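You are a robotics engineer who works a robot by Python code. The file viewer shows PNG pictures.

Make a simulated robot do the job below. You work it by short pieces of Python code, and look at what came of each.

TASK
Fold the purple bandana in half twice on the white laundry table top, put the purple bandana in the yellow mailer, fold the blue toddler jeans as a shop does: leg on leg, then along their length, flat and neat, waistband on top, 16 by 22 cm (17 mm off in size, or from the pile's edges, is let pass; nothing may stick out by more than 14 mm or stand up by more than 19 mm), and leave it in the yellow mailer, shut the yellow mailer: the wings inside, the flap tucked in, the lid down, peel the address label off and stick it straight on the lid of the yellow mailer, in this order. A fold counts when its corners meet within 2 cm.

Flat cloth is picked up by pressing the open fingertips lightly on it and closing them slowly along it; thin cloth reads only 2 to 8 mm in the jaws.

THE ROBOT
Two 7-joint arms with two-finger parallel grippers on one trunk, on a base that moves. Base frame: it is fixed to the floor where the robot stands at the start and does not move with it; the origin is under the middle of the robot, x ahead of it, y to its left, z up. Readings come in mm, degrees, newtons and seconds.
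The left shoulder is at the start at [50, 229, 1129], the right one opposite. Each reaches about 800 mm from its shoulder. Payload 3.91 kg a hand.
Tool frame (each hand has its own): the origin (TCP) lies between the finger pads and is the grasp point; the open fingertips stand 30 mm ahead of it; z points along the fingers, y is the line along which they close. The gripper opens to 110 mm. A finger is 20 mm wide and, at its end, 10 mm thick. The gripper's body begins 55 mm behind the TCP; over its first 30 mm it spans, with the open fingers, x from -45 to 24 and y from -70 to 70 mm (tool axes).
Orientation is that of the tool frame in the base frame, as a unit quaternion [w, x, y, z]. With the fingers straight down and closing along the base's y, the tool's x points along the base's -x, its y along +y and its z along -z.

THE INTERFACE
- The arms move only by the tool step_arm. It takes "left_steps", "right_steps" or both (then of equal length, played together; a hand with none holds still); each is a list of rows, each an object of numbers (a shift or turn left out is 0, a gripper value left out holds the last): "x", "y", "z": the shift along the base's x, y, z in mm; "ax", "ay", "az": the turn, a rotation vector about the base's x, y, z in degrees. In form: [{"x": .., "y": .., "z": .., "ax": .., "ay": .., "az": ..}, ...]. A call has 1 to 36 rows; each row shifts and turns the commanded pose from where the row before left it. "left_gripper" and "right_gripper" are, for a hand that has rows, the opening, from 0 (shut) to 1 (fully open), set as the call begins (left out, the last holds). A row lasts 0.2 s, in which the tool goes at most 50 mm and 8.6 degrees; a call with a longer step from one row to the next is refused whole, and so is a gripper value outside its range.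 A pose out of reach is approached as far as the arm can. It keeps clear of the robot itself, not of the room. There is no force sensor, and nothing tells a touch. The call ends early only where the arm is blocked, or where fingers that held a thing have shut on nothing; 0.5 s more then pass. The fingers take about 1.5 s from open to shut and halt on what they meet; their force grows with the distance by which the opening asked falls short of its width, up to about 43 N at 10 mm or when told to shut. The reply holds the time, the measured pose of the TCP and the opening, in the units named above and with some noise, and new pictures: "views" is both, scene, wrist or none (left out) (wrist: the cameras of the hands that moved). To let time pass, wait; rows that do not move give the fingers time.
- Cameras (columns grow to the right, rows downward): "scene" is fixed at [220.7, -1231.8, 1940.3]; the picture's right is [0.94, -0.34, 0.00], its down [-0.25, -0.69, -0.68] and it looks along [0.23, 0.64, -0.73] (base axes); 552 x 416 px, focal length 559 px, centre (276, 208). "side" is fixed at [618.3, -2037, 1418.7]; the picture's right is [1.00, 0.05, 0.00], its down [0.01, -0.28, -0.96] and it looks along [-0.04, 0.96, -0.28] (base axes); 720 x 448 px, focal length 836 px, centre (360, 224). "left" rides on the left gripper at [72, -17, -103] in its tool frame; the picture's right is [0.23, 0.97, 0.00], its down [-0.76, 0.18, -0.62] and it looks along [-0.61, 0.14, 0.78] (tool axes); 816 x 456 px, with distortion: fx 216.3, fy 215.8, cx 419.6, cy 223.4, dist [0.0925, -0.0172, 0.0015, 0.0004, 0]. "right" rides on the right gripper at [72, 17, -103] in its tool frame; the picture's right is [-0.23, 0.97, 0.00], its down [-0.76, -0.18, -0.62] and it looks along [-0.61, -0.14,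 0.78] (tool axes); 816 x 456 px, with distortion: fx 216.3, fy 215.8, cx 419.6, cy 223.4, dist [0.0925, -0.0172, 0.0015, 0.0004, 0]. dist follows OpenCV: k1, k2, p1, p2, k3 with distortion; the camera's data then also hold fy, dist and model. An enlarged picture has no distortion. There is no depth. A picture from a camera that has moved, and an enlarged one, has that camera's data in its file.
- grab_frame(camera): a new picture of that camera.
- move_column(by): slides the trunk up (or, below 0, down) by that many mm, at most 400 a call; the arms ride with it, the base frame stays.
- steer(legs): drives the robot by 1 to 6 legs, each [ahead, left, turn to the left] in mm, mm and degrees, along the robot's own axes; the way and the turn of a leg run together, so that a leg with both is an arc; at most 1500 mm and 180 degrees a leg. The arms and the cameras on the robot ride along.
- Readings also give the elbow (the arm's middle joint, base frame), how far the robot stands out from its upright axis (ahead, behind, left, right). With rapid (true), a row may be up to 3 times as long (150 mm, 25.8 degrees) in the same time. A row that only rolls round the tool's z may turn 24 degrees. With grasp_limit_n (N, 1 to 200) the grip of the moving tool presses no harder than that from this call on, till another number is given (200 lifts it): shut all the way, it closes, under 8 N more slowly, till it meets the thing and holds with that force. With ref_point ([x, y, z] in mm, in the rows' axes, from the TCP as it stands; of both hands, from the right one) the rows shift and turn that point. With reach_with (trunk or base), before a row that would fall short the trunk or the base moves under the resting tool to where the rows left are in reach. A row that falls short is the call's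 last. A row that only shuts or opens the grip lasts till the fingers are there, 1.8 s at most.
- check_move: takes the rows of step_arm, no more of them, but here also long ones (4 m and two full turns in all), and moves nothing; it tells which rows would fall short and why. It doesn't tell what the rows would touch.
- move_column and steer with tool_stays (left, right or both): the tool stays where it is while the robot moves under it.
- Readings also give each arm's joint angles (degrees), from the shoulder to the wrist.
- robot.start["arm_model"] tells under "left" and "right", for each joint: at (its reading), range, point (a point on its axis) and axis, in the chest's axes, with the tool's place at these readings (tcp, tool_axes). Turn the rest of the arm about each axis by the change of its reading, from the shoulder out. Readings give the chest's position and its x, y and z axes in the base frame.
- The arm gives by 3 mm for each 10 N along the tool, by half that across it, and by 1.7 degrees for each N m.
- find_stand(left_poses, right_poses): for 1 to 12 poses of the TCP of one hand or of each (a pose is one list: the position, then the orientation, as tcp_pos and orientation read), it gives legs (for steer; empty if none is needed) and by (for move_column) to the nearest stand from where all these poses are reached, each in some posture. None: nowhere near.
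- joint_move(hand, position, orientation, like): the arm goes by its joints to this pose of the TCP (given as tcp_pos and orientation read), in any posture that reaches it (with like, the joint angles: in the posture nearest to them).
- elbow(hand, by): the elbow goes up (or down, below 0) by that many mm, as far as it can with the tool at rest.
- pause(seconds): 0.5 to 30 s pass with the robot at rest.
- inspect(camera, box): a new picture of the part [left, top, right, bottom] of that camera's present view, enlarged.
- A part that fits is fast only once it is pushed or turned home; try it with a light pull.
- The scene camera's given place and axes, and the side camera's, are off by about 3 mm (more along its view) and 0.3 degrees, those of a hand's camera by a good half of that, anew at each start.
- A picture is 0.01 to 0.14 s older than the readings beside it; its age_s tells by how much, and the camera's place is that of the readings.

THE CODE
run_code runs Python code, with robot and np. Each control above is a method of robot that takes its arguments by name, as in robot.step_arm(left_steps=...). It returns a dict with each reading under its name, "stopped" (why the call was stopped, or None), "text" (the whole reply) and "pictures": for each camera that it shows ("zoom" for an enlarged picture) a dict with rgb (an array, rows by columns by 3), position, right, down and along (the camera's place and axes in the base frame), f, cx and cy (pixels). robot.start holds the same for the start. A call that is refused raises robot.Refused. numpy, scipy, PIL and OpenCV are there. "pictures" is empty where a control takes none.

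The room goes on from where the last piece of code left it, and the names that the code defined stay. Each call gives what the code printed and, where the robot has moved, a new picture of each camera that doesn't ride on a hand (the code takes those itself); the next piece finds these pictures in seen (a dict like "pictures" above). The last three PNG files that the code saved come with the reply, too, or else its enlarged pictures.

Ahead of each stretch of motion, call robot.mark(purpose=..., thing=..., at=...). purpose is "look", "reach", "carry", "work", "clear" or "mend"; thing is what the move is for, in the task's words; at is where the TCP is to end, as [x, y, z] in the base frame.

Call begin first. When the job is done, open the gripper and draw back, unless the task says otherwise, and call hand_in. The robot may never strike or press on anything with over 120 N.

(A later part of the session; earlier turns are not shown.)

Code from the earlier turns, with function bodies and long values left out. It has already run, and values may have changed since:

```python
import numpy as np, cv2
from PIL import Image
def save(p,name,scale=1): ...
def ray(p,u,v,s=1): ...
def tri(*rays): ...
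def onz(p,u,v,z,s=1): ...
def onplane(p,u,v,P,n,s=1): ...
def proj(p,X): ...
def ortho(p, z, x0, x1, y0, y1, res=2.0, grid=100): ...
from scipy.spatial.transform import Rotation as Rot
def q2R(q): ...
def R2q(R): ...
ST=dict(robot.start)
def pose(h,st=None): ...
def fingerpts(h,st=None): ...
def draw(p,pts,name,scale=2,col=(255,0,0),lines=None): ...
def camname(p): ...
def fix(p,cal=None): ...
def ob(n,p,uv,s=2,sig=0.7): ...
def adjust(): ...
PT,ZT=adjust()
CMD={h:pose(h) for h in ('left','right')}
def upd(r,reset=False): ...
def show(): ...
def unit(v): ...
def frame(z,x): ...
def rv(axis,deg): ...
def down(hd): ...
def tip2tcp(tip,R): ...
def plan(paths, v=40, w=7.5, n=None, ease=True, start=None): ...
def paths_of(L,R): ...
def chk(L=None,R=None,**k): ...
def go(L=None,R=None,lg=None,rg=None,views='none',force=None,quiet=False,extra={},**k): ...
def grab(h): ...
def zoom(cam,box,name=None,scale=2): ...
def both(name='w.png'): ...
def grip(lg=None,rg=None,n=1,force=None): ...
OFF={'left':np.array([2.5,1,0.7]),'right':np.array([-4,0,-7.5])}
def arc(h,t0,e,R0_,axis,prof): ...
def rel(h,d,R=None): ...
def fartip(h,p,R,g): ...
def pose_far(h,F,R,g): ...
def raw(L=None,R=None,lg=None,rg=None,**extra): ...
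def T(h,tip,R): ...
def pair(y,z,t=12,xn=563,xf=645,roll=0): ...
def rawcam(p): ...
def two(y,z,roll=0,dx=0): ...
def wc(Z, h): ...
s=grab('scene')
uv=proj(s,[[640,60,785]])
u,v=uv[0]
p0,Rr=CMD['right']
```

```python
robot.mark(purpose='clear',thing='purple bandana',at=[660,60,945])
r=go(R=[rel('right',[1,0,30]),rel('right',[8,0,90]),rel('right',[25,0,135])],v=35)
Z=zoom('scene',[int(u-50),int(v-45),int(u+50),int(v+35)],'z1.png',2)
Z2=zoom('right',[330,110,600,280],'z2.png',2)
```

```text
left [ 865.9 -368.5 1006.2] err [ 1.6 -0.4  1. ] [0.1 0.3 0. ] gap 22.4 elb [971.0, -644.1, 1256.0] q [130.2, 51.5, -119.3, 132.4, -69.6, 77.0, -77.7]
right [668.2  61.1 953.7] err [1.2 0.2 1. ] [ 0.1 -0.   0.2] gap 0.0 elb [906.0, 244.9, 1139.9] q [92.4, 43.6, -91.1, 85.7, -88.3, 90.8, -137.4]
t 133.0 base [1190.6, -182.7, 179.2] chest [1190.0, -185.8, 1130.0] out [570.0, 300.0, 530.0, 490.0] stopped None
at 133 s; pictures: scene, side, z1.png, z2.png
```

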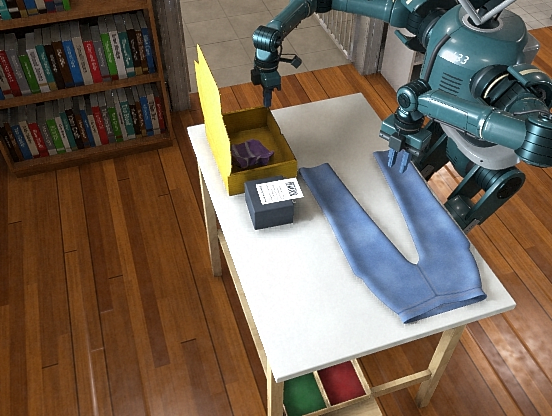

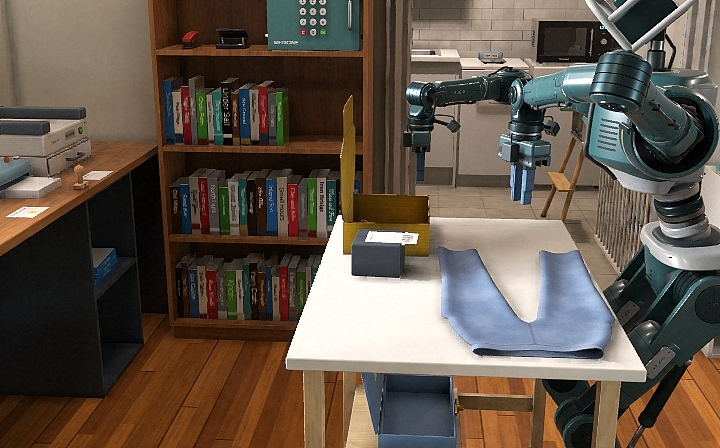

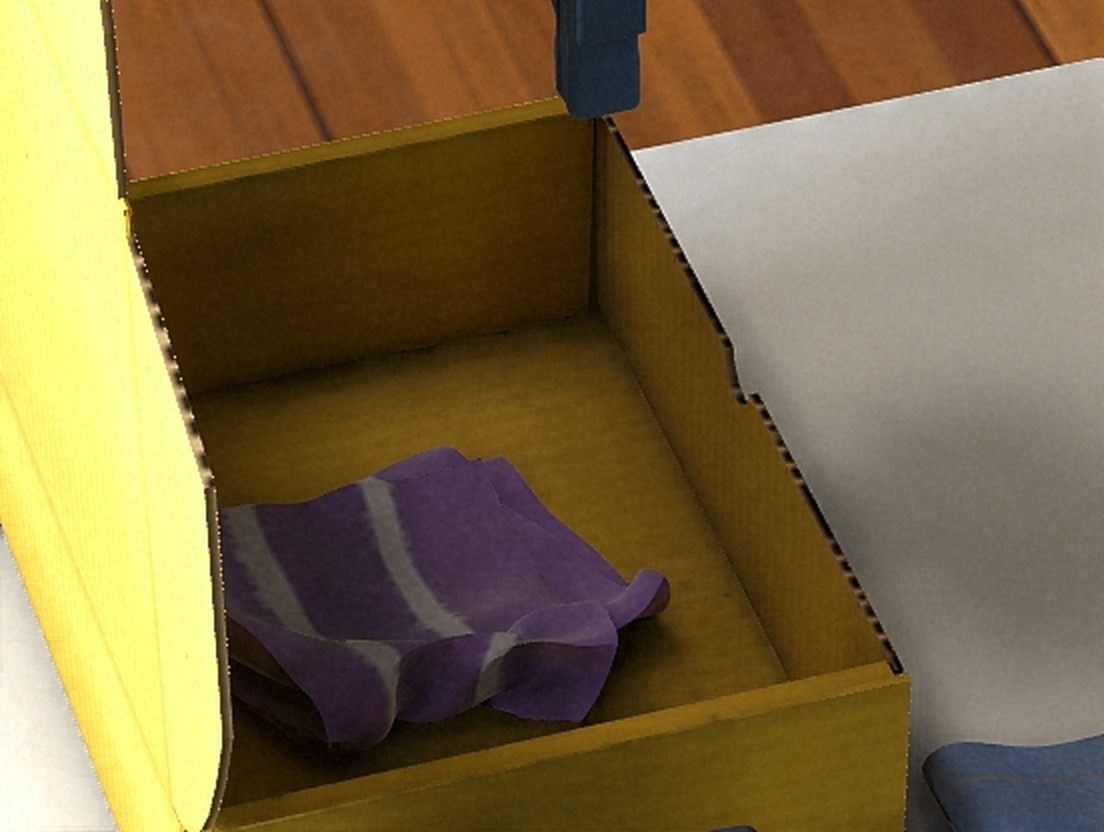

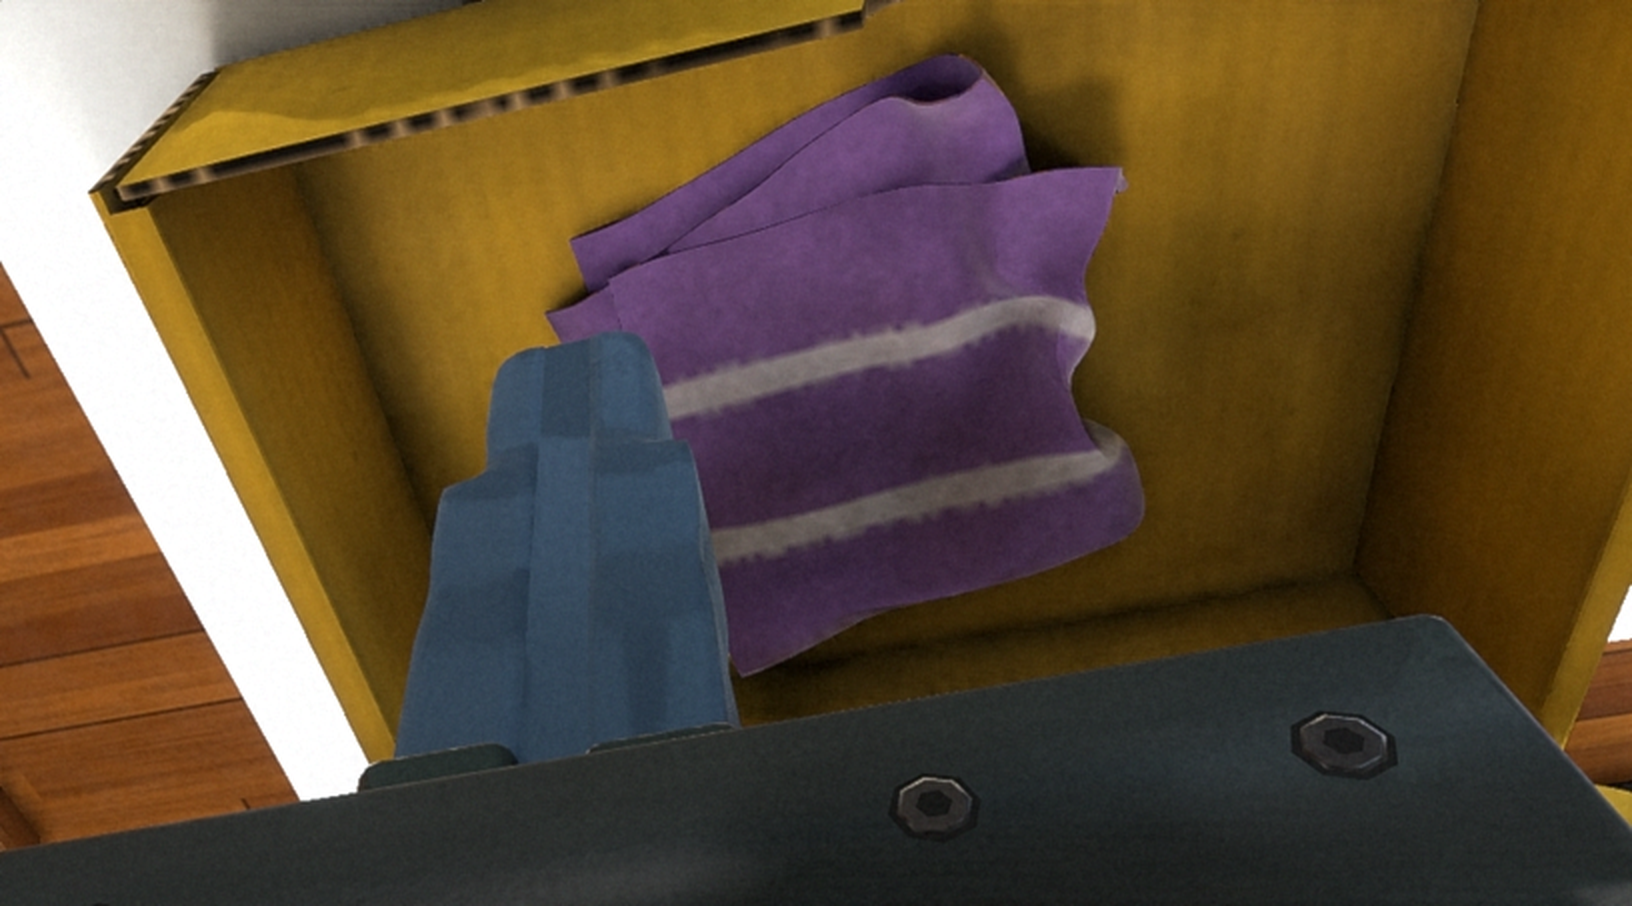

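```python
q=wc(Z2,'right')
for n_,(uu,vv),zz in [('A',(570,240),783),('D',(608,280),788),('C',(546,312),786)]:
    print(n_,onz(q,uu,vv,zz,2))
for n_,(uu,vv),zz in [('',(958,55),795),('',(1122,170),800),('',(1143,500),800),('',(743,676),786)]:
    print(n_,onz(q,uu,vv,zz,2))
S1=zoom('scene',[285,135,505,335],'z1.png',2)
S2=zoom('side',[425,235,635,370],'z2.png',2)
a=grab('left'); Image.fromarray(ortho(wc(fix(a),'left'),ZT+10,650,1080,-740,-60,res=0.6,grid=50)).save('z3.png')
```

```text
A [640.3  70.1 783. ]
D [630.7  63.4 788. ]
C [625.7  79.9 786. ]
 [662.7 -17.3 795. ]
 [632.7 -48.4 800. ]
 [545.2 -55.8 800. ]
 [497.7  53.7 786. ]
at 133 s; pictures: z1.png, z2.png, z3.png
```

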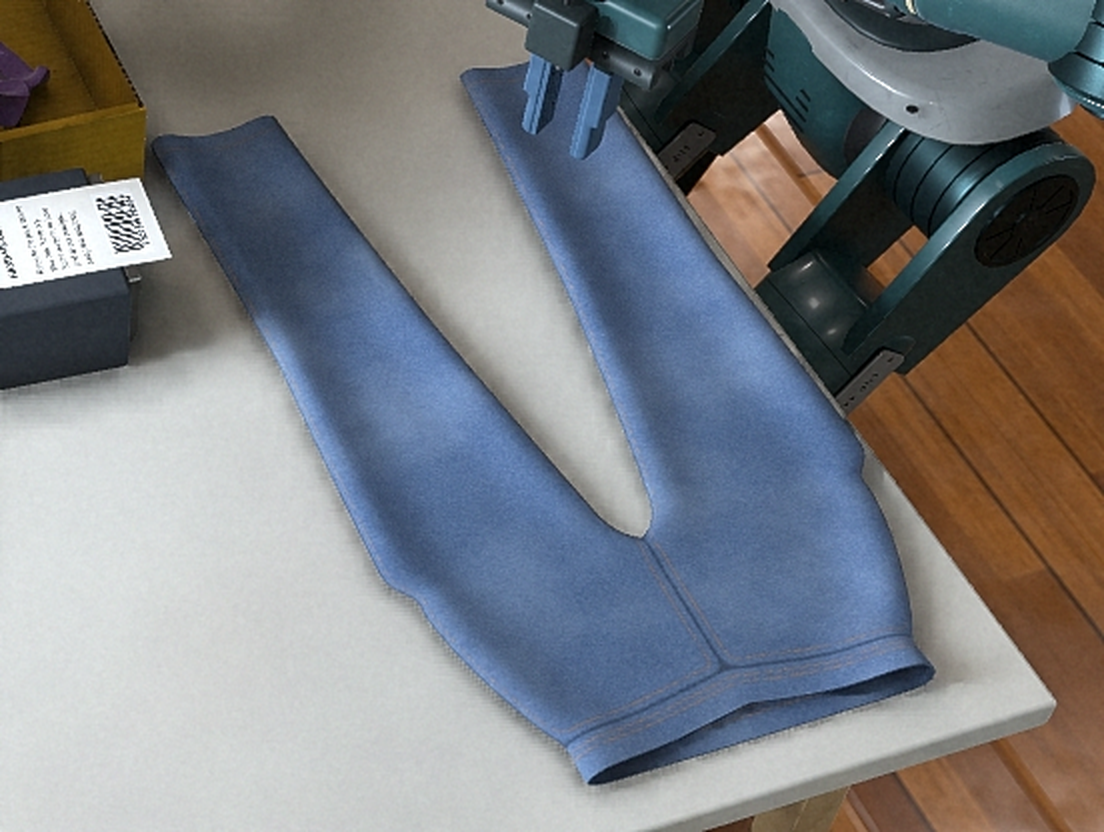

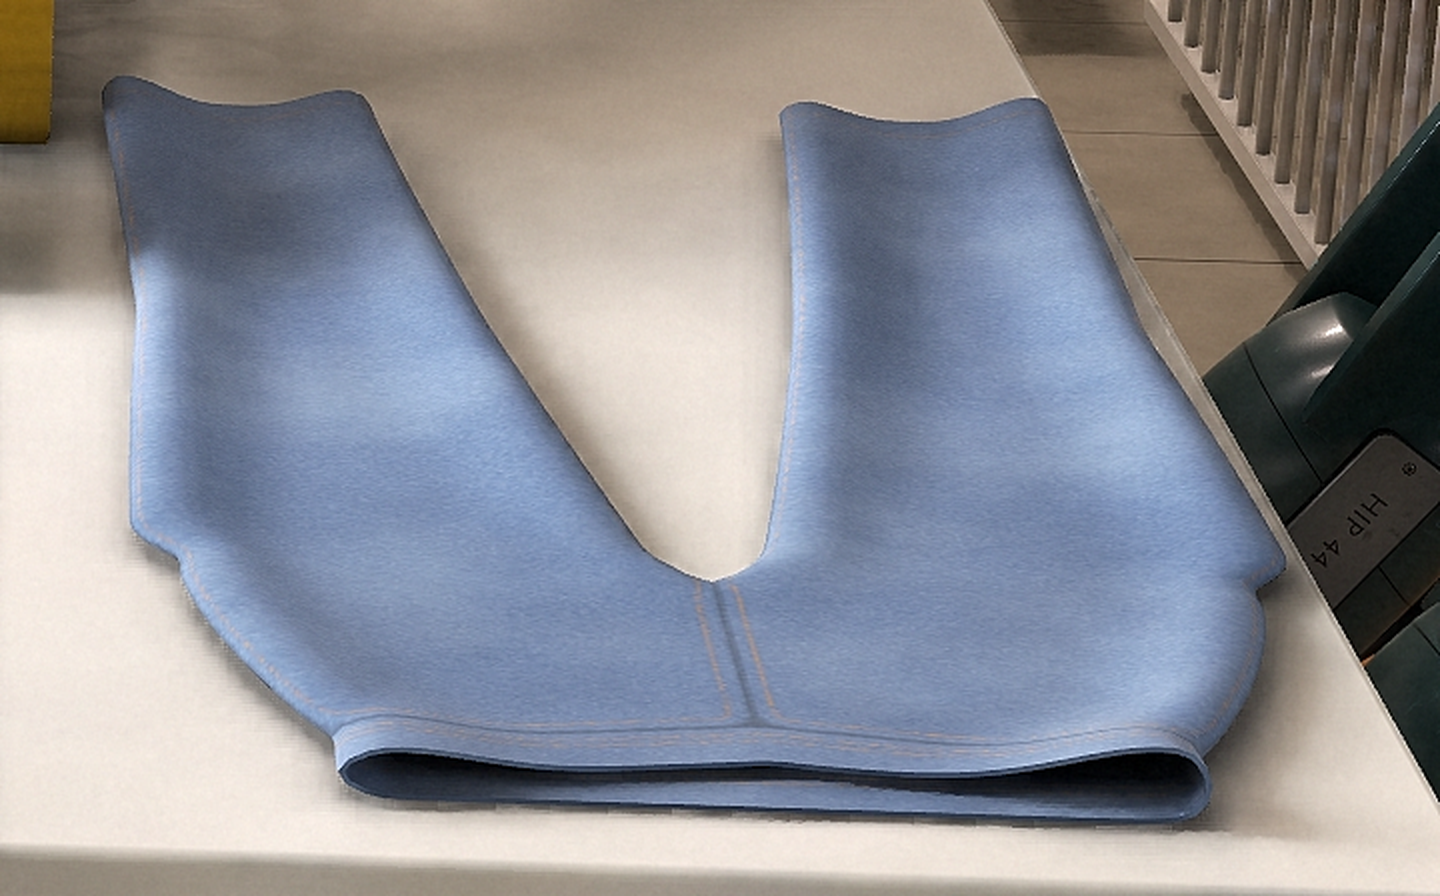

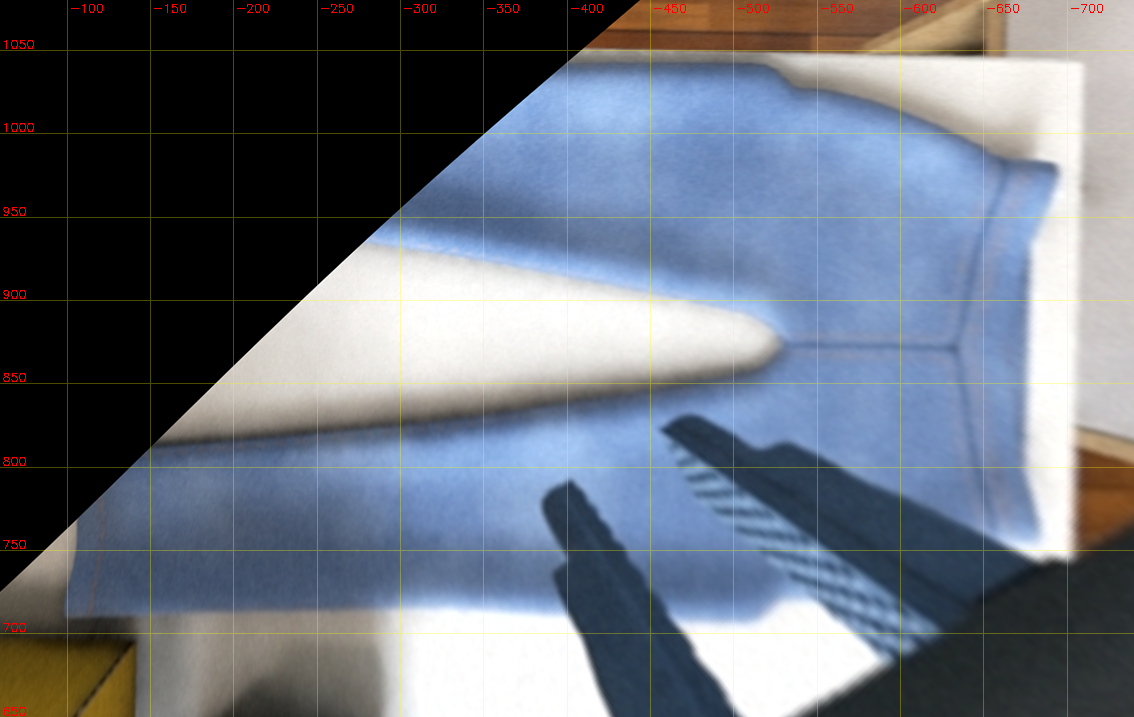

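```python
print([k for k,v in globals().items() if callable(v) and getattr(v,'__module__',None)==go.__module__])
am=robot.start['arm_model']
import json
print(json.dumps(am)[:3500])
print(ST['chest axes'],ST['chest position'],ST['trunk travel left (down, up)'])
pts={'waist far':((590,783),(340,772)),'waist near':((934,672),(1211,785)),'crotch':((643,538),(714,582)),'hip far':((385,581),(132,525)),'hip near':((864,455),(1285,565)),
'cuff far out':((152,146),(103,97)),'cuff near in':((461,77),(780,117)),'band centre':((722,669),(754,724)),'cuff far in':((275,117),(360,93))}
for k,(p1,p2) in pts.items(): print(k,tri(ray(S1,*p1,2),ray(S2,*p2,2)))
```

```text
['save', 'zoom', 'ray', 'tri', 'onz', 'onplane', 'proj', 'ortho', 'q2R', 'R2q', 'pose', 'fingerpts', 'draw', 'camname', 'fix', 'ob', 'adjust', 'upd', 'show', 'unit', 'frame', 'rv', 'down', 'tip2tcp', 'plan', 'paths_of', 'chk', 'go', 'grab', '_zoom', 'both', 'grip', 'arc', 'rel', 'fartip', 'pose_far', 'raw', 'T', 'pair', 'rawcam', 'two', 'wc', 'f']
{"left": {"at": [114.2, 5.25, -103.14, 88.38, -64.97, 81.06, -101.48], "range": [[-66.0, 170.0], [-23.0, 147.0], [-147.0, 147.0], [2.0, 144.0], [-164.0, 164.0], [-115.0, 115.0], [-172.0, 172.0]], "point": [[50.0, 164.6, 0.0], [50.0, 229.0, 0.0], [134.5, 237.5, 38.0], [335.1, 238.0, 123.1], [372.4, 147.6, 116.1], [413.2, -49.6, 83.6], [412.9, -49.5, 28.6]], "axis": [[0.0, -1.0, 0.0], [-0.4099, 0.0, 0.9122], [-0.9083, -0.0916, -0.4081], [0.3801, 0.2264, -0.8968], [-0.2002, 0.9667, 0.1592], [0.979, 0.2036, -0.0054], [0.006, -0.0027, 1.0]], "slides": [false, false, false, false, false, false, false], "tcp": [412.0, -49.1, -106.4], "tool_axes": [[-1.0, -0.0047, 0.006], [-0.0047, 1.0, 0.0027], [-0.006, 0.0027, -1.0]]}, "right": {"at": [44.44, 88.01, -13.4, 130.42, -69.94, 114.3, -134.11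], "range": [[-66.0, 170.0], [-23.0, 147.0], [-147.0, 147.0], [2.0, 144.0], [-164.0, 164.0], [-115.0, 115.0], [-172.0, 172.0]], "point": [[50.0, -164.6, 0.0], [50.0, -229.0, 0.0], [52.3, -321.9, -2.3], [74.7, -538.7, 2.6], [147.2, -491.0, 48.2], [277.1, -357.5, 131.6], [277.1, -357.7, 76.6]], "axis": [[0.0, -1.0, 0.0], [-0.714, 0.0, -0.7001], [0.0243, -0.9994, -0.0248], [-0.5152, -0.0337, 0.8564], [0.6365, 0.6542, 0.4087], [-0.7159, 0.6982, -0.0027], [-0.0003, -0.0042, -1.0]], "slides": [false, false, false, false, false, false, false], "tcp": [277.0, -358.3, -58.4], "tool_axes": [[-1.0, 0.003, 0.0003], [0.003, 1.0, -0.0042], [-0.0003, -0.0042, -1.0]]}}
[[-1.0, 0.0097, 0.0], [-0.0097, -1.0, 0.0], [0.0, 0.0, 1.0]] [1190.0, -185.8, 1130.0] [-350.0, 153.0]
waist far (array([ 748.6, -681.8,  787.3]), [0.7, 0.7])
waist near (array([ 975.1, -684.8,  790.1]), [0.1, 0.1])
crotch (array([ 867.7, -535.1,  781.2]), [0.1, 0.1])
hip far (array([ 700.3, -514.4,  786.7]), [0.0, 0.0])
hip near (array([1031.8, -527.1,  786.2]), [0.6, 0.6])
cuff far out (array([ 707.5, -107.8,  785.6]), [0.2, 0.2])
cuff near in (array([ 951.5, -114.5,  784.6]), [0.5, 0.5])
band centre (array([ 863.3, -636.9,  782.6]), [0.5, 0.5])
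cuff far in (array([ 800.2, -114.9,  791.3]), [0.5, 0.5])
at 133 s; pictures: none, as the robot has not moved
```

```python
from scipy.optimize import least_squares
AM=robot.start['arm_model']
def fk(h,q,base=None,cz=None):
    m=AM[h]; Rm=np.eye(3); t=np.zeros(3); pts=[]
    for i in range(7):
        a=np.array(m['axis'][i]); a=a/np.linalg.norm(a); p=np.array(m['point'][i])
        pts.append(Rm@p+t)
        Ri=Rot.from_rotvec(a*np.radians(q[i]-m['at'][i])).as_matrix()
        t=t+Rm@(p-Ri@p); Rm=Rm@Ri
    P=Rm@np.array(m['tcp'])+t; Rt=Rm@np.array(m['tool_axes']).T
    base=ST['robot x, y, heading'] if base is None else base; cz=ST['chest position'][2] if cz is None else cz
    B=rv([0,0,1],base[2]); o=np.array([base[0],base[1],cz])
    return B@P+o,B@Rt,np.array(pts)@B.T+o
for h in ('left','right'):
    P,Rt,pts_=fk(h,ST[h+'_joint angles']); print(P.round(1),pose(h)[0],np.degrees(Rot.from_matrix(Rt@pose(h)[1].T).magnitude()).round(2),pts_[3].round(0),ST[h+'_elbow'])
def ik(h,p,Rm,q0,base=None,cz=None,w0=0.02):
    rg=np.array(AM[h]['range']); q0=np.clip(np.array(q0,float),rg[:,0]+3.1,rg[:,1]-3.1); mid=rg.mean(1); hw=(rg[:,1]-rg[:,0])/2
    def res(q):
        P,Rt,_=fk(h,q,base,cz)
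        return np.r_[P-p,3*Rot.from_matrix(Rt@Rm.T).as_rotvec(degrees=True),w0*(q-q0),1.5*((q-mid)/hw)**4]
    s=least_squares(res,q0,bounds=(rg[:,0]+3,rg[:,1]-3)); r=res(s.x)
    return s.x,np.linalg.norm(r[:3]),np.linalg.norm(r[3:6])/3
def ikpath(h,keys,q0=None,base=None,cz=None,sub=4,pr=True):
    q=np.array(ST[h+'_joint angles'] if q0 is None else q0,float); P0,R0,_=fk(h,q,base,cz); worst=0
    for p,Rm in keys:
        d=Rot.from_matrix(Rm@R0.T).as_rotvec()
        for k in range(1,sub+1):
            q,ep,er=ik(h,P0+(p-P0)*k/sub,Rot.from_rotvec(d*k/sub).as_matrix()@R0,q,base,cz); worst=max(worst,ep+3*er)
        P0,R0=p,Rm
        if pr: print(h,np.round(p),'q',q.round(0),'err',round(ep,1),round(er,1),'elb',fk(h,q,base,cz)[2][3].round(0))
    return q,worst
Yax=[0,1,0]
for base,cz in [((1270,-385,178.5),1230),((1290,-385,178.5),1200)]:
    print(base,cz)
    for h,hd,y,x0,x1 in (('left',88.5,-600,735,995),('right',-91.5,-168,720,1022)):
        R0=down(hd)
        ks=[T(h,(x0,y,880),R0),T(h,(x0,y,778),R0),T(h,(865,y,930),rv(Yax,15)@R0),T(h,(x1,y,803),rv(Yax,45)@R0)]
        ikpath(h,ks,base=base,cz=cz)
```

```text
[ 865.8 -364.1 1006.2] [ 865.9 -368.5 1006.2] 0.3 [ 970. -640. 1256.] [971.0, -644.1, 1256.0]
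[670.2  66.9 953.9] [668.2  61.1 953.7] 0.19 [ 908.  250. 1140.] [906.0, 244.9, 1139.9]
(1270, -385, 178.5) 1230
left [ 732. -601.  909.] q [  83.   38. -103.   78.  -92.   72.  -49.] err 0.0 0.0 elb [ 955. -780. 1195.]
left [ 732. -601.  807.] q [  68.   32.  -97.   65. -100.   66.  -53.] err 0.0 0.0 elb [ 958. -754. 1124.]
left [ 870. -601.  958.] q [  76.   61.  -93.  127. -119.   77.  -20.] err 0.0 0.0 elb [1045. -870. 1188.]
left [1014. -601.  824.] q [  74.   25. -144.  133. -161.   98.   49.] err 27.0 19.1 elb [ 941. -726. 1135.]
right [ 722. -166.  918.] q [ 81.  32. -98.  71. -94.  76. -50.] err 0.0 0.0 elb [ 961.   -0. 1183.]
right [ 722. -166.  816.] q [ 69.  26. -95.  58. -99.  68. -55.] err 0.0 0.0 elb [ 962.  -30. 1123.]
right [ 874. -166.  967.] q [  78.   58.  -94.  126. -117.   77.  -18.] err 0.0 0.0 elb [1054.  101. 1192.]
right [1045. -166.  832.] q [  72.   22. -144.  136. -161.  103.   53.] err 29.4 19.6 elb [ 956.  -43. 1125.]
(1290, -385, 178.5) 1200
left [ 732. -601.  909.] q [  87.   36. -104.   74.  -88.   74.  -52.] err 0.0 0.0 elb [ 967. -771. 1180.]
left [ 732. -601.  807.] q [ 72.  31. -97.  63. -97.  68. -56.] err 0.0 0.0 elb [ 969. -748. 1110.]
left [ 870. -601.  958.] q [  82.   60.  -93.  124. -113.   78.  -23.] err 0.0 0.0 elb [1057. -866. 1176.]
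left [1014. -601.  824.] q [  81.   29. -144.  137. -161.   95.   46.] err 24.0 16.8 elb [ 960. -745. 1140.]
right [ 722. -166.  918.] q [ 84.  30. -98.  66. -90.  78. -53.] err 0.0 0.0 elb [ 972.  -12. 1170.]
right [ 722. -166.  816.] q [ 72.  24. -96.  55. -96.  70. -57.] err 0.0 0.0 elb [ 973.  -38. 1109.]
right [ 874. -166.  967.] q [  84.   56.  -94.  123. -111.   79.  -21.] err 0.0 0.0 elb [1065.   97. 1181.]
right [1045. -166.  832.] q [  79.   25. -144.  141. -161.  100.   51.] err 26.2 17.0 elb [ 972.  -27. 1130.]
at 133 s; pictures: none, as the robot has not moved
```

```python
for base,cz in [((1340,-385,178.5),1130),((1330,-385,178.5),1170),((1350,-385,178.5),1090)]:
    print(base,cz)
    for h,hd,y,x0,x1 in (('left',88.5,-600,735,995),('right',-91.5,-168,720,1022)):
        R0=down(hd)
        ks=[T(h,(x0,y,880),R0),T(h,(x0,y,778),R0),T(h,(865,y,930),rv(Yax,15)@R0),T(h,(x1,y,803),rv(Yax,30)@R0),T(h,(x1,y,803),rv(Yax,45)@R0)]
        ikpath(h,ks,base=base,cz=cz)
```

```text
(1340, -385, 178.5) 1130
left [ 732. -601.  909.] q [  94.   28. -104.   58.  -81.   81.  -61.] err 0.0 0.0 elb [ 998. -734. 1143.]
left [ 732. -601.  807.] q [ 80.  25. -98.  51. -90.  75. -63.] err 0.0 0.0 elb [ 997. -720. 1076.]
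left [ 870. -601.  958.] q [  96.   55.  -95.  114. -100.   81.  -30.] err 0.0 0.0 elb [1086. -851. 1148.]
left [1008. -601.  828.] q [  71.   65. -108.  141. -152.   74.   -1.] err 11.2 1.8 elb [1140. -883. 1077.]
left [1014. -601.  824.] q [  97.   40. -144.  141. -161.   82.   35.] err 21.0 10.4 elb [1035. -798. 1142.]
right [ 722. -166.  918.] q [ 91.  20. -99.  47. -83.  84. -64.] err 0.0 0.0 elb [1001.  -58. 1134.]
right [ 722. -166.  816.] q [ 80.  17. -96.  39. -89.  77. -67.] err 0.0 0.0 elb [1000.  -77. 1075.]
right [ 874. -166.  967.] q [ 97.  51. -95. 112. -99.  81. -28.] err 0.0 0.0 elb [1095.   81. 1155.]
right [1038. -166.  837.] q [  82.   60. -119.  141. -148.   72.    6.] err 26.4 5.0 elb [1135.  109. 1098.]
right [1045. -166.  832.] q [  93.   32. -144.  141. -161.   89.   44.] err 35.1 11.5 elb [1029.    5. 1129.]
(1330, -385, 178.5) 1170
left [ 732. -601.  909.] q [  89.   29. -103.   61.  -84.   78.  -59.] err 0.0 0.0 elb [ 991. -741. 1161.]
left [ 732. -601.  807.] q [ 75.  25. -97.  51. -92.  71. -63.] err 0.0 0.0 elb [ 992. -718. 1093.]
left [ 870. -601.  958.] q [  89.   56.  -94.  116. -106.   79.  -28.] err 0.0 0.0 elb [1079. -855. 1164.]
left [1008. -601.  828.] q [  75.   62. -121.  140. -161.   71.    8.] err 2.2 1.8 elb [1115. -875. 1118.]
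left [1014. -601.  824.] q [  91.   37. -144.  139. -161.   85.   38.] err 17.8 13.4 elb [1014. -781. 1157.]
right [ 722. -166.  918.] q [ 87.  22. -98.  51. -86.  81. -61.] err 0.0 0.0 elb [ 995.  -48. 1152.]
right [ 722. -166.  816.] q [ 75.  17. -95.  39. -92.  73. -67.] err 0.0 0.0 elb [ 995.  -77. 1092.]
right [ 874. -166.  967.] q [  90.   53.  -94.  115. -105.   79.  -26.] err 0.0 0.0 elb [1088.   85. 1170.]
right [1038. -166.  837.] q [  79.   58. -127.  141. -161.   72.   14.] err 11.3 2.9 elb [1121.  104. 1123.]
right [1045. -166.  832.] q [  89.   31. -144.  141. -161.   91.   45.] err 20.3 13.8 elb [1.018e+03 1.000e+00 1.148e+03]
(1350, -385, 178.5) 1090
left [ 732. -601.  909.] q [  98.   26. -105.   54.  -78.   85.  -64.] err 0.0 0.0 elb [1006. -724. 1123.]
left [ 732. -601.  807.] q [ 85.  25. -99.  50. -86.  78. -64.] err 0.0 0.0 elb [1003. -717. 1059.]
left [ 870. -601.  958.] q [103.  54. -96. 111. -94.  83. -33.] err 0.0 0.0 elb [1094. -846. 1133.]
left [1008. -601.  828.] q [  87.   65. -113.  141. -138.   73.   -3.] err 17.9 4.3 elb [1137. -881. 1075.]
left [1014. -601.  824.] q [ 103.   46. -144.  141. -161.   75.   29.] err 40.1 6.8 elb [1067. -822. 1124.]
right [ 722. -166.  918.] q [  95.   17. -100.   41.  -80.   88.  -67.] err 0.0 0.0 elb [1007.  -73. 1114.]
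right [ 722. -166.  816.] q [ 84.  16. -98.  37. -86.  80. -68.] err 0.0 0.0 elb [1006.  -82. 1057.]
right [ 874. -166.  967.] q [104.  50. -97. 109. -93.  83. -31.] err 0.0 0.0 elb [1103.   75. 1141.]
right [1038. -166.  837.] q [  97.   59. -121.  141. -131.   71.    2.] err 30.0 8.0 elb [1139.  107. 1102.]
right [1045. -166.  832.] q [ 100.   36. -144.  141. -161.   82.   39.] err 58.0 8.3 elb [1055.   26. 1119.]
at 133 s; pictures: none, as the robot has not moved
```

```python
s=fix(grab('scene')); a=wc(fix(grab('left')),'left'); b=wc(fix(grab('right')),'right')
Image.fromarray(np.hstack([ortho(p,0,700,2300,-1500,900,res=4,grid=200) for p in (s,a)])).save('z1.png')
Image.fromarray(np.vstack([a['rgb'],b['rgb']]).astype(np.uint8)).save('z2.png')
for base,cz in [((1345,-385,178.5),1190),((1335,-385,178.5),1220)]:
    print(base,cz)
    for h,hd,y,x0,x1 in (('left',88.5,-600,735,995),('right',-91.5,-168,720,1022)):
        R0=down(hd)
        ks=[T(h,(x0,y,778),R0),T(h,(865,y,930),rv(Yax,10)@R0),T(h,(x1-50,y,890),rv(Yax,20)@R0),T(h,(x1,y,803),rv(Yax,20)@R0),T(h,(x1+10,y,860),rv(Yax,10)@R0)]
        ikpath(h,ks,base=base,cz=cz)
```

```text
(1345, -385, 178.5) 1190
left [ 732. -601.  807.] q [  74.   19. -100.   39.  -88.   69.  -70.] err 0.0 0.0 elb [1000. -687. 1104.]
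left [ 868. -601.  959.] q [  88.   52.  -95.  108. -102.   78.  -33.] err 0.0 0.0 elb [1079. -841. 1180.]
left [ 953. -601.  917.] q [  77.   63.  -97.  131. -126.   75.  -15.] err 0.0 0.0 elb [1127. -875. 1152.]
left [1003. -601.  830.] q [  58.   63.  -98.  132. -147.   71.   -8.] err 0.0 0.0 elb [1148. -875. 1102.]
left [1008. -601.  889.] q [  66.   64.  -91.  134. -123.   79.  -16.] err 0.0 0.0 elb [1142. -879. 1128.]
right [ 722. -166.  816.] q [ 73.   7. -93.  19. -91.  72. -77.] err 0.1 0.0 elb [1006. -129. 1097.]
right [ 872. -166.  967.] q [  88.   49.  -94.  106. -101.   79.  -31.] err 0.0 0.0 elb [1088.   71. 1182.]
right [ 984. -166.  926.] q [  79.   62.  -98.  136. -127.   77.  -11.] err 0.0 0.0 elb [1148.  113. 1155.]
right [1034. -166.  839.] q [  58.   62.  -99.  136. -149.   73.   -5.] err 0.0 0.0 elb [1172.  113. 1101.]
right [1039. -166.  897.] q [  67.   63.  -92.  139. -124.   81.  -11.] err 0.0 0.0 elb [1163.  117. 1129.]
(1335, -385, 178.5) 1220
left [ 732. -601.  807.] q [ 71.  19. -99.  38. -89.  66. -70.] err 0.0 0.0 elb [ 995. -685. 1118.]
left [ 868. -601.  959.] q [  83.   53.  -95.  109. -106.   76.  -31.] err 0.0 0.0 elb [1073. -843. 1193.]
left [ 953. -601.  917.] q [  71.   63.  -97.  131. -133.   73.  -14.] err 0.0 0.0 elb [1122. -875. 1165.]
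left [1003. -601.  830.] q [  51.   61.  -97.  129. -153.   69.   -7.] err 0.0 0.0 elb [1144. -872. 1115.]
left [1008. -601.  889.] q [  60.   64.  -91.  133. -129.   77.  -15.] err 0.0 0.0 elb [1138. -878. 1141.]
right [ 722. -166.  816.] q [ 70.   7. -92.  19. -92.  69. -77.] err 0.1 0.0 elb [1001. -131. 1112.]
right [ 872. -166.  967.] q [  83.   49.  -94.  108. -105.   78.  -30.] err 0.0 0.0 elb [1082.   74. 1194.]
right [ 984. -166.  926.] q [  72.   62.  -98.  135. -134.   75.   -9.] err 0.0 0.0 elb [1143.  113. 1165.]
right [1034. -166.  839.] q [  51.   61.  -99.  133. -155.   71.   -4.] err 0.0 0.0 elb [1169.  110. 1113.]
right [1039. -166.  897.] q [  60.   63.  -92.  138. -131.   79.  -11.] err 0.0 0.0 elb [1160.  116. 1140.]
at 133 s; pictures: z1.png, z2.png
```

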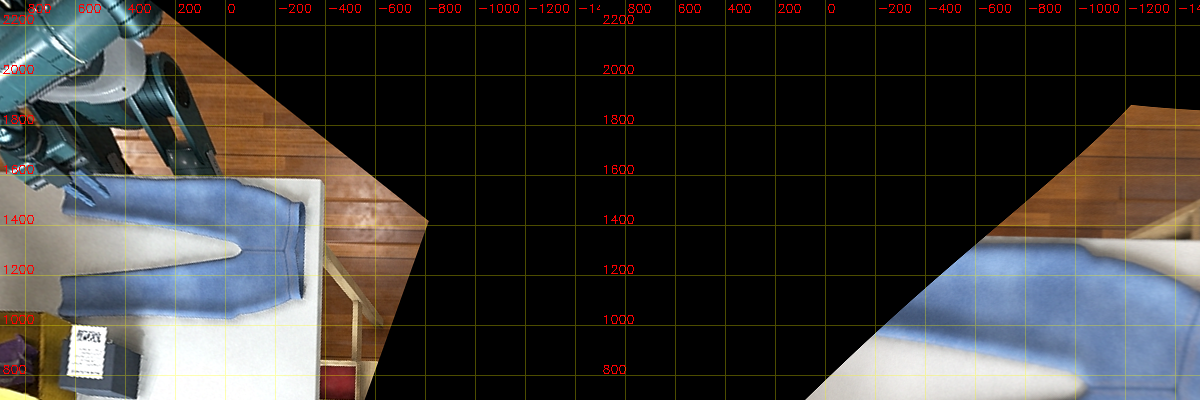

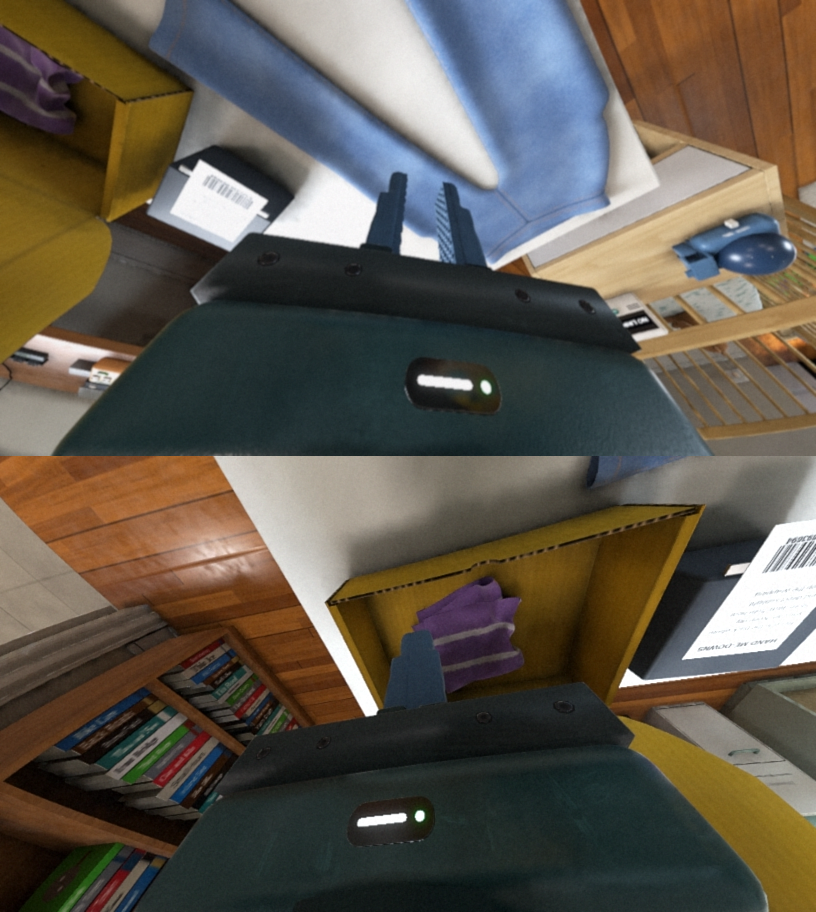

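```python
def leg_to(x,y,dh=0):
    bx,by,bh=ST['robot x, y, heading']; d=rv([0,0,1],-bh)@np.array([x-bx,y-by,0])
    if abs(dh)>1e-3:
        a=np.radians(dh); V=np.array([[np.sin(a),-(1-np.cos(a))],[1-np.cos(a),np.sin(a)]])/a; d[:2]=np.linalg.solve(V,d[:2])
    return [float(d[0]),float(d[1]),float(dh)]
robot.mark(purpose='reach',thing='blue toddler jeans',at=[805,-141,1005])
r=robot.steer(legs=[leg_to(1328,-385)]); upd(r,True); print(r['text'][:300])
r=robot.move_column(by=50); upd(r,True); show()
a,b=both()
```

```text
time: 135.2
left_tcp_pos: [1006.2, -574.7, 1005.8]
left_orientation: [-0.003, 0.967, 0.254, -0.001]
left_finger_gap: 22.4
left_joint angles: [130.2, 51.5, -119.3, 132.4, -69.6, 76.9, -77.7]
left_elbow: [1111.0, -849.9, 1256.2]
right_tcp_pos: [808.6, -145.1, 954.0]
right_orientation: [-0.002, 1.0, -0
left [1005.2 -573.1 1055.2] err [0. 0. 0.] [0. 0. 0.] gap 22.4 elb [1110.1, -848.9, 1305.0] q [130.2, 51.5, -119.4, 132.4, -69.6, 76.9, -77.8]
right [ 808.2 -143.5 1003.2] err [0. 0. 0.] [0. 0. 0.] gap 0.0 elb [1046.0, 39.9, 1189.0] q [92.5, 43.5, -91.2, 85.6, -88.3, 90.7, -137.3]
t 136.4 base [1330.8, -388.0, 179.4] chest [1329.4, -390.7, 1179.5] out [570.0, 300.0, 530.0, 490.0] stopped None
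at 136 s; pictures: scene, side, w.png
```

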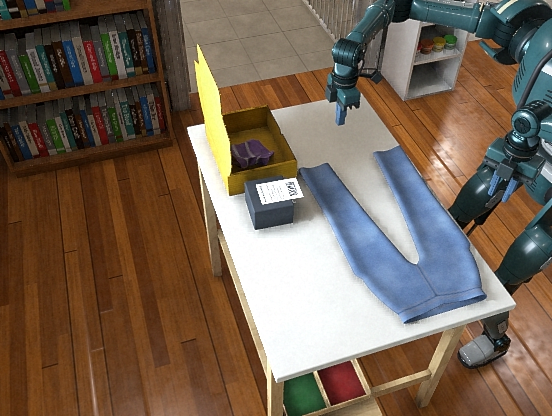

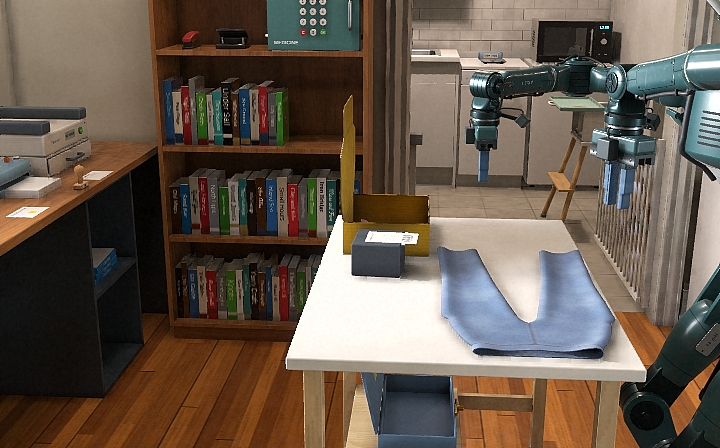

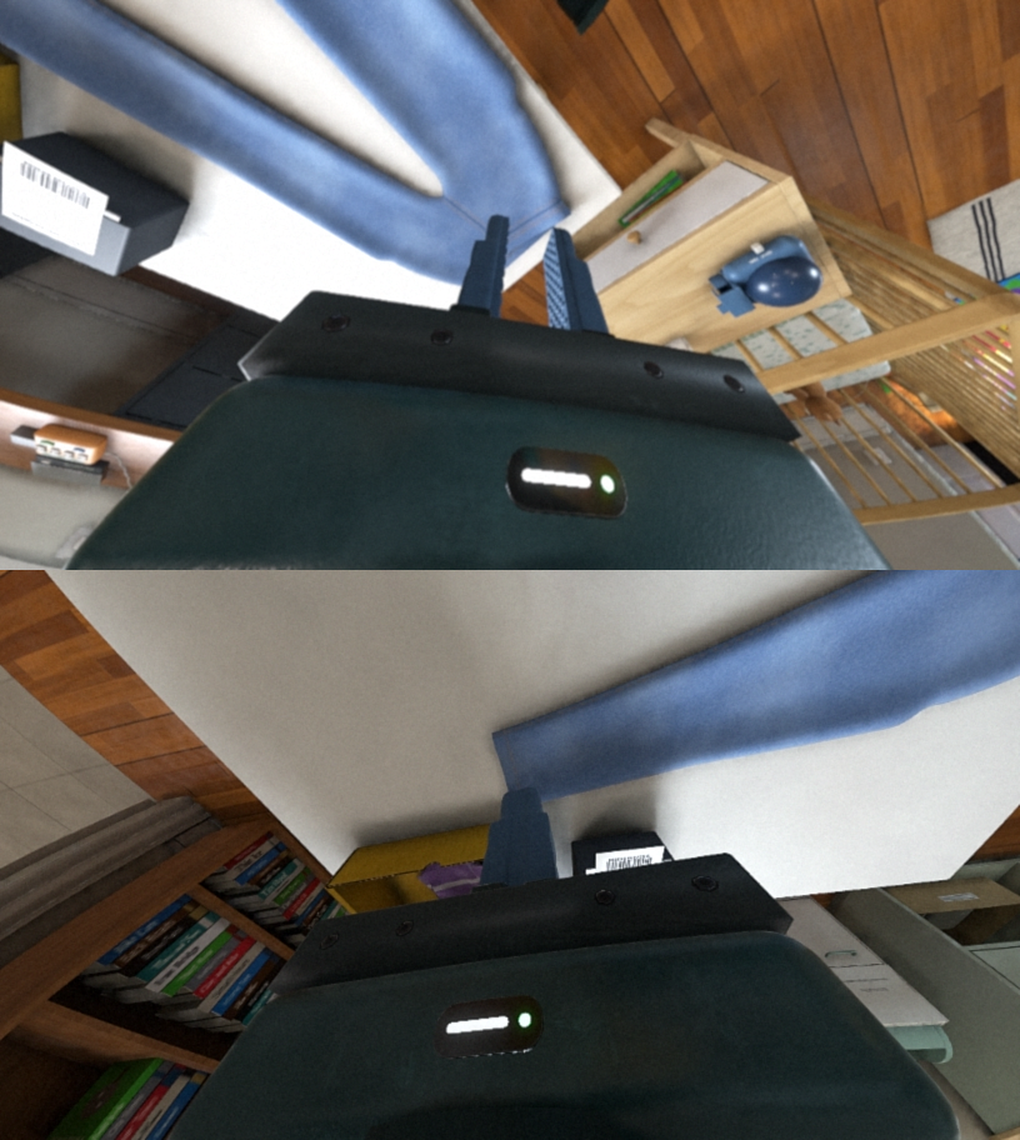

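```python
S0=zoom('scene',[285,135,505,335],None,2)
Image.fromarray(ortho(S0,ZT+9,650,1080,-740,-60,res=0.55,grid=50)).save('z1.png')
Image.fromarray(ortho(wc(b,'right'),ZT+9,650,1080,-740,-60,res=0.55,grid=50)).save('z2.png')
Image.fromarray(ortho(a,ZT+9,650,1080,-740,-60,res=0.55,grid=50)).save('z3.png')
print(S0['rgb'].shape)
```

```text
(416, 552, 3)
at 136 s; pictures: z1.png, z2.png, z3.png
```

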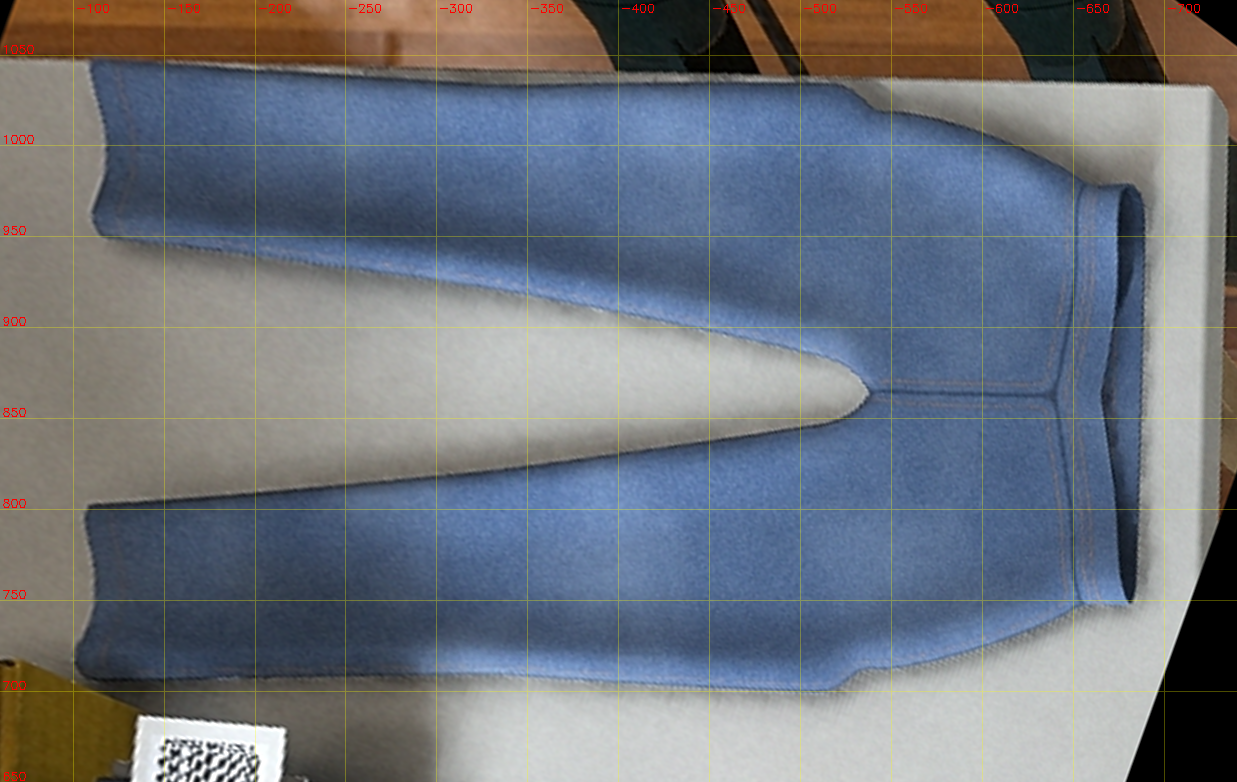

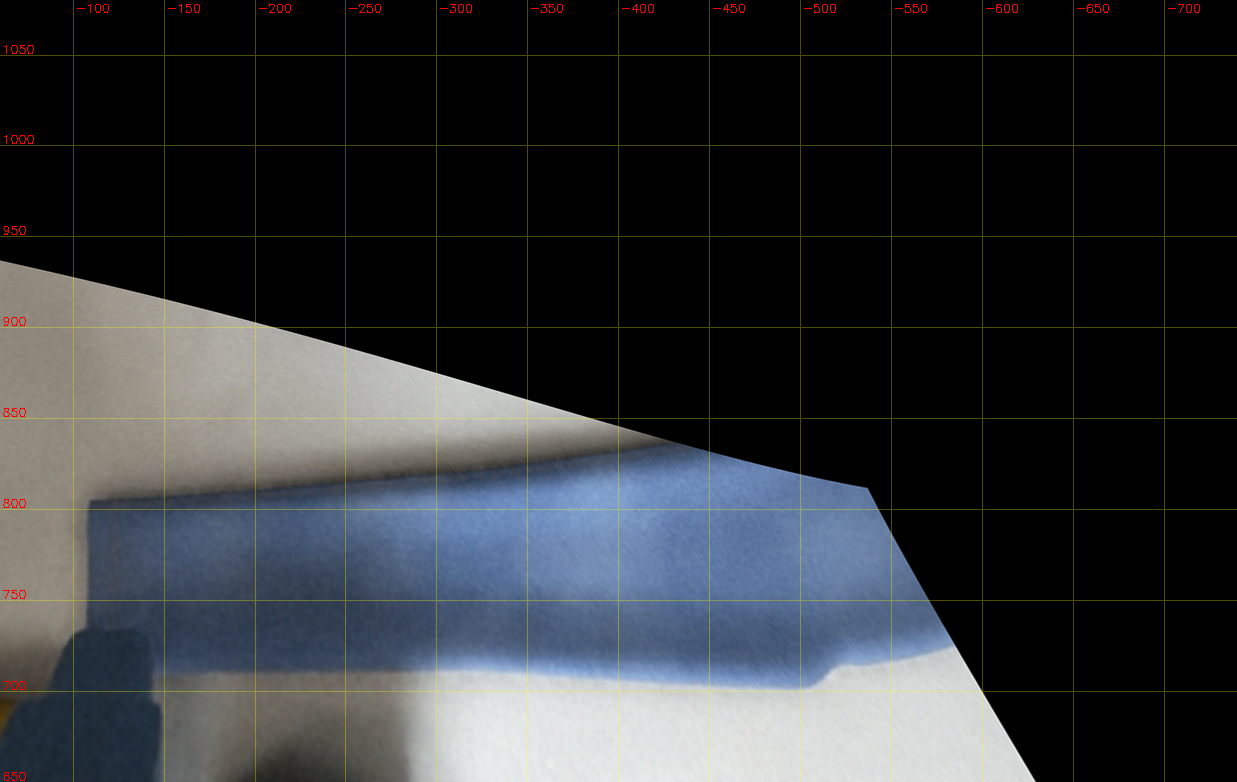

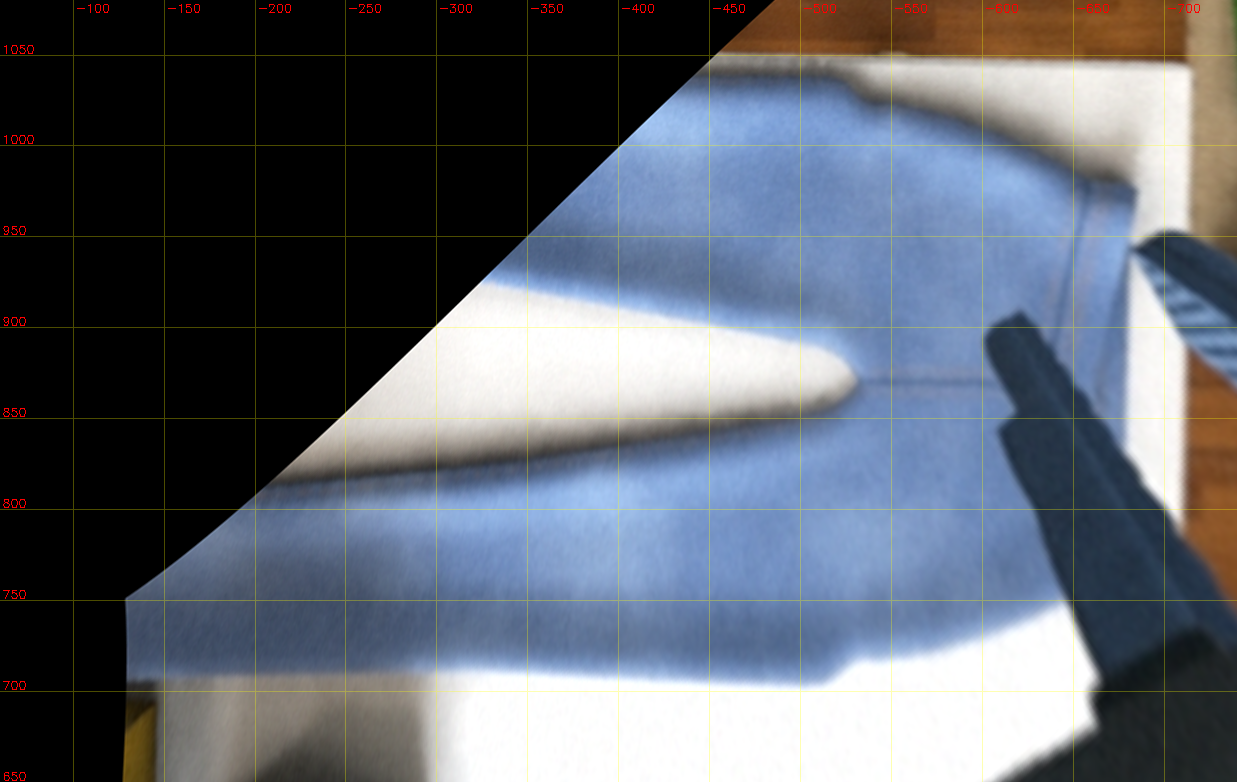

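```python
OFF['left']=np.array([-3.5,-1.5,0.7])
AJ=-1.46; ey=rv([0,0,1],AJ)@np.array([0,1.,0]); ex=rv([0,0,1],AJ)@np.array([1.,0,0])
RL0=down(90+AJ); RR0=down(-90+AJ)
gL=np.array([725,-590,ZT]); gR=np.array([711,-169,ZT])
Lk=[T('left',(800,-586,930),down(70)),T('left',gL+[0,0,45],RL0)]
Rk=[T('right',(735,-165,925),down(-80)),T('right',gR+[0,0,45],RR0)]
r=chk(L=Lk,R=Rk,v=45)
if 'every row' in r['text']:
    robot.mark(purpose='reach',thing='blue toddler jeans',at=list(map(float,Rk[-1][0])))
    go(L=Lk,R=Rk,lg=36,rg=36,v=45)
    a,b=both()
    S2=zoom('side',[380,200,560,370],'z2.png',2)
```

```text
15 rows: every row is in reach
left [ 729.2 -588.2  852.1] err [0.7 0.3 0.2] [ 0.1 -0.2 -0.2] gap 36.4 elb [977.8, -701.9, 1166.1] q [89.4, 19.2, -122.9, 51.6, -68.3, 64.4, -63.5]
right [ 712.2 -167.2  859.8] err [-0.3  0.1 -0.4] [0.1 0.1 0. ] gap 36.0 elb [990.2, -75.0, 1117.9] q [78.1, 19.2, -92.8, 41.6, -92.7, 77.1, -66.1]
t 140.1 base [1330.8, -388.0, 179.4] chest [1329.6, -390.5, 1180.3] out [670.0, 300.0, 390.0, 370.0] stopped None
at 140 s; pictures: scene, side, w.png, z2.png
```

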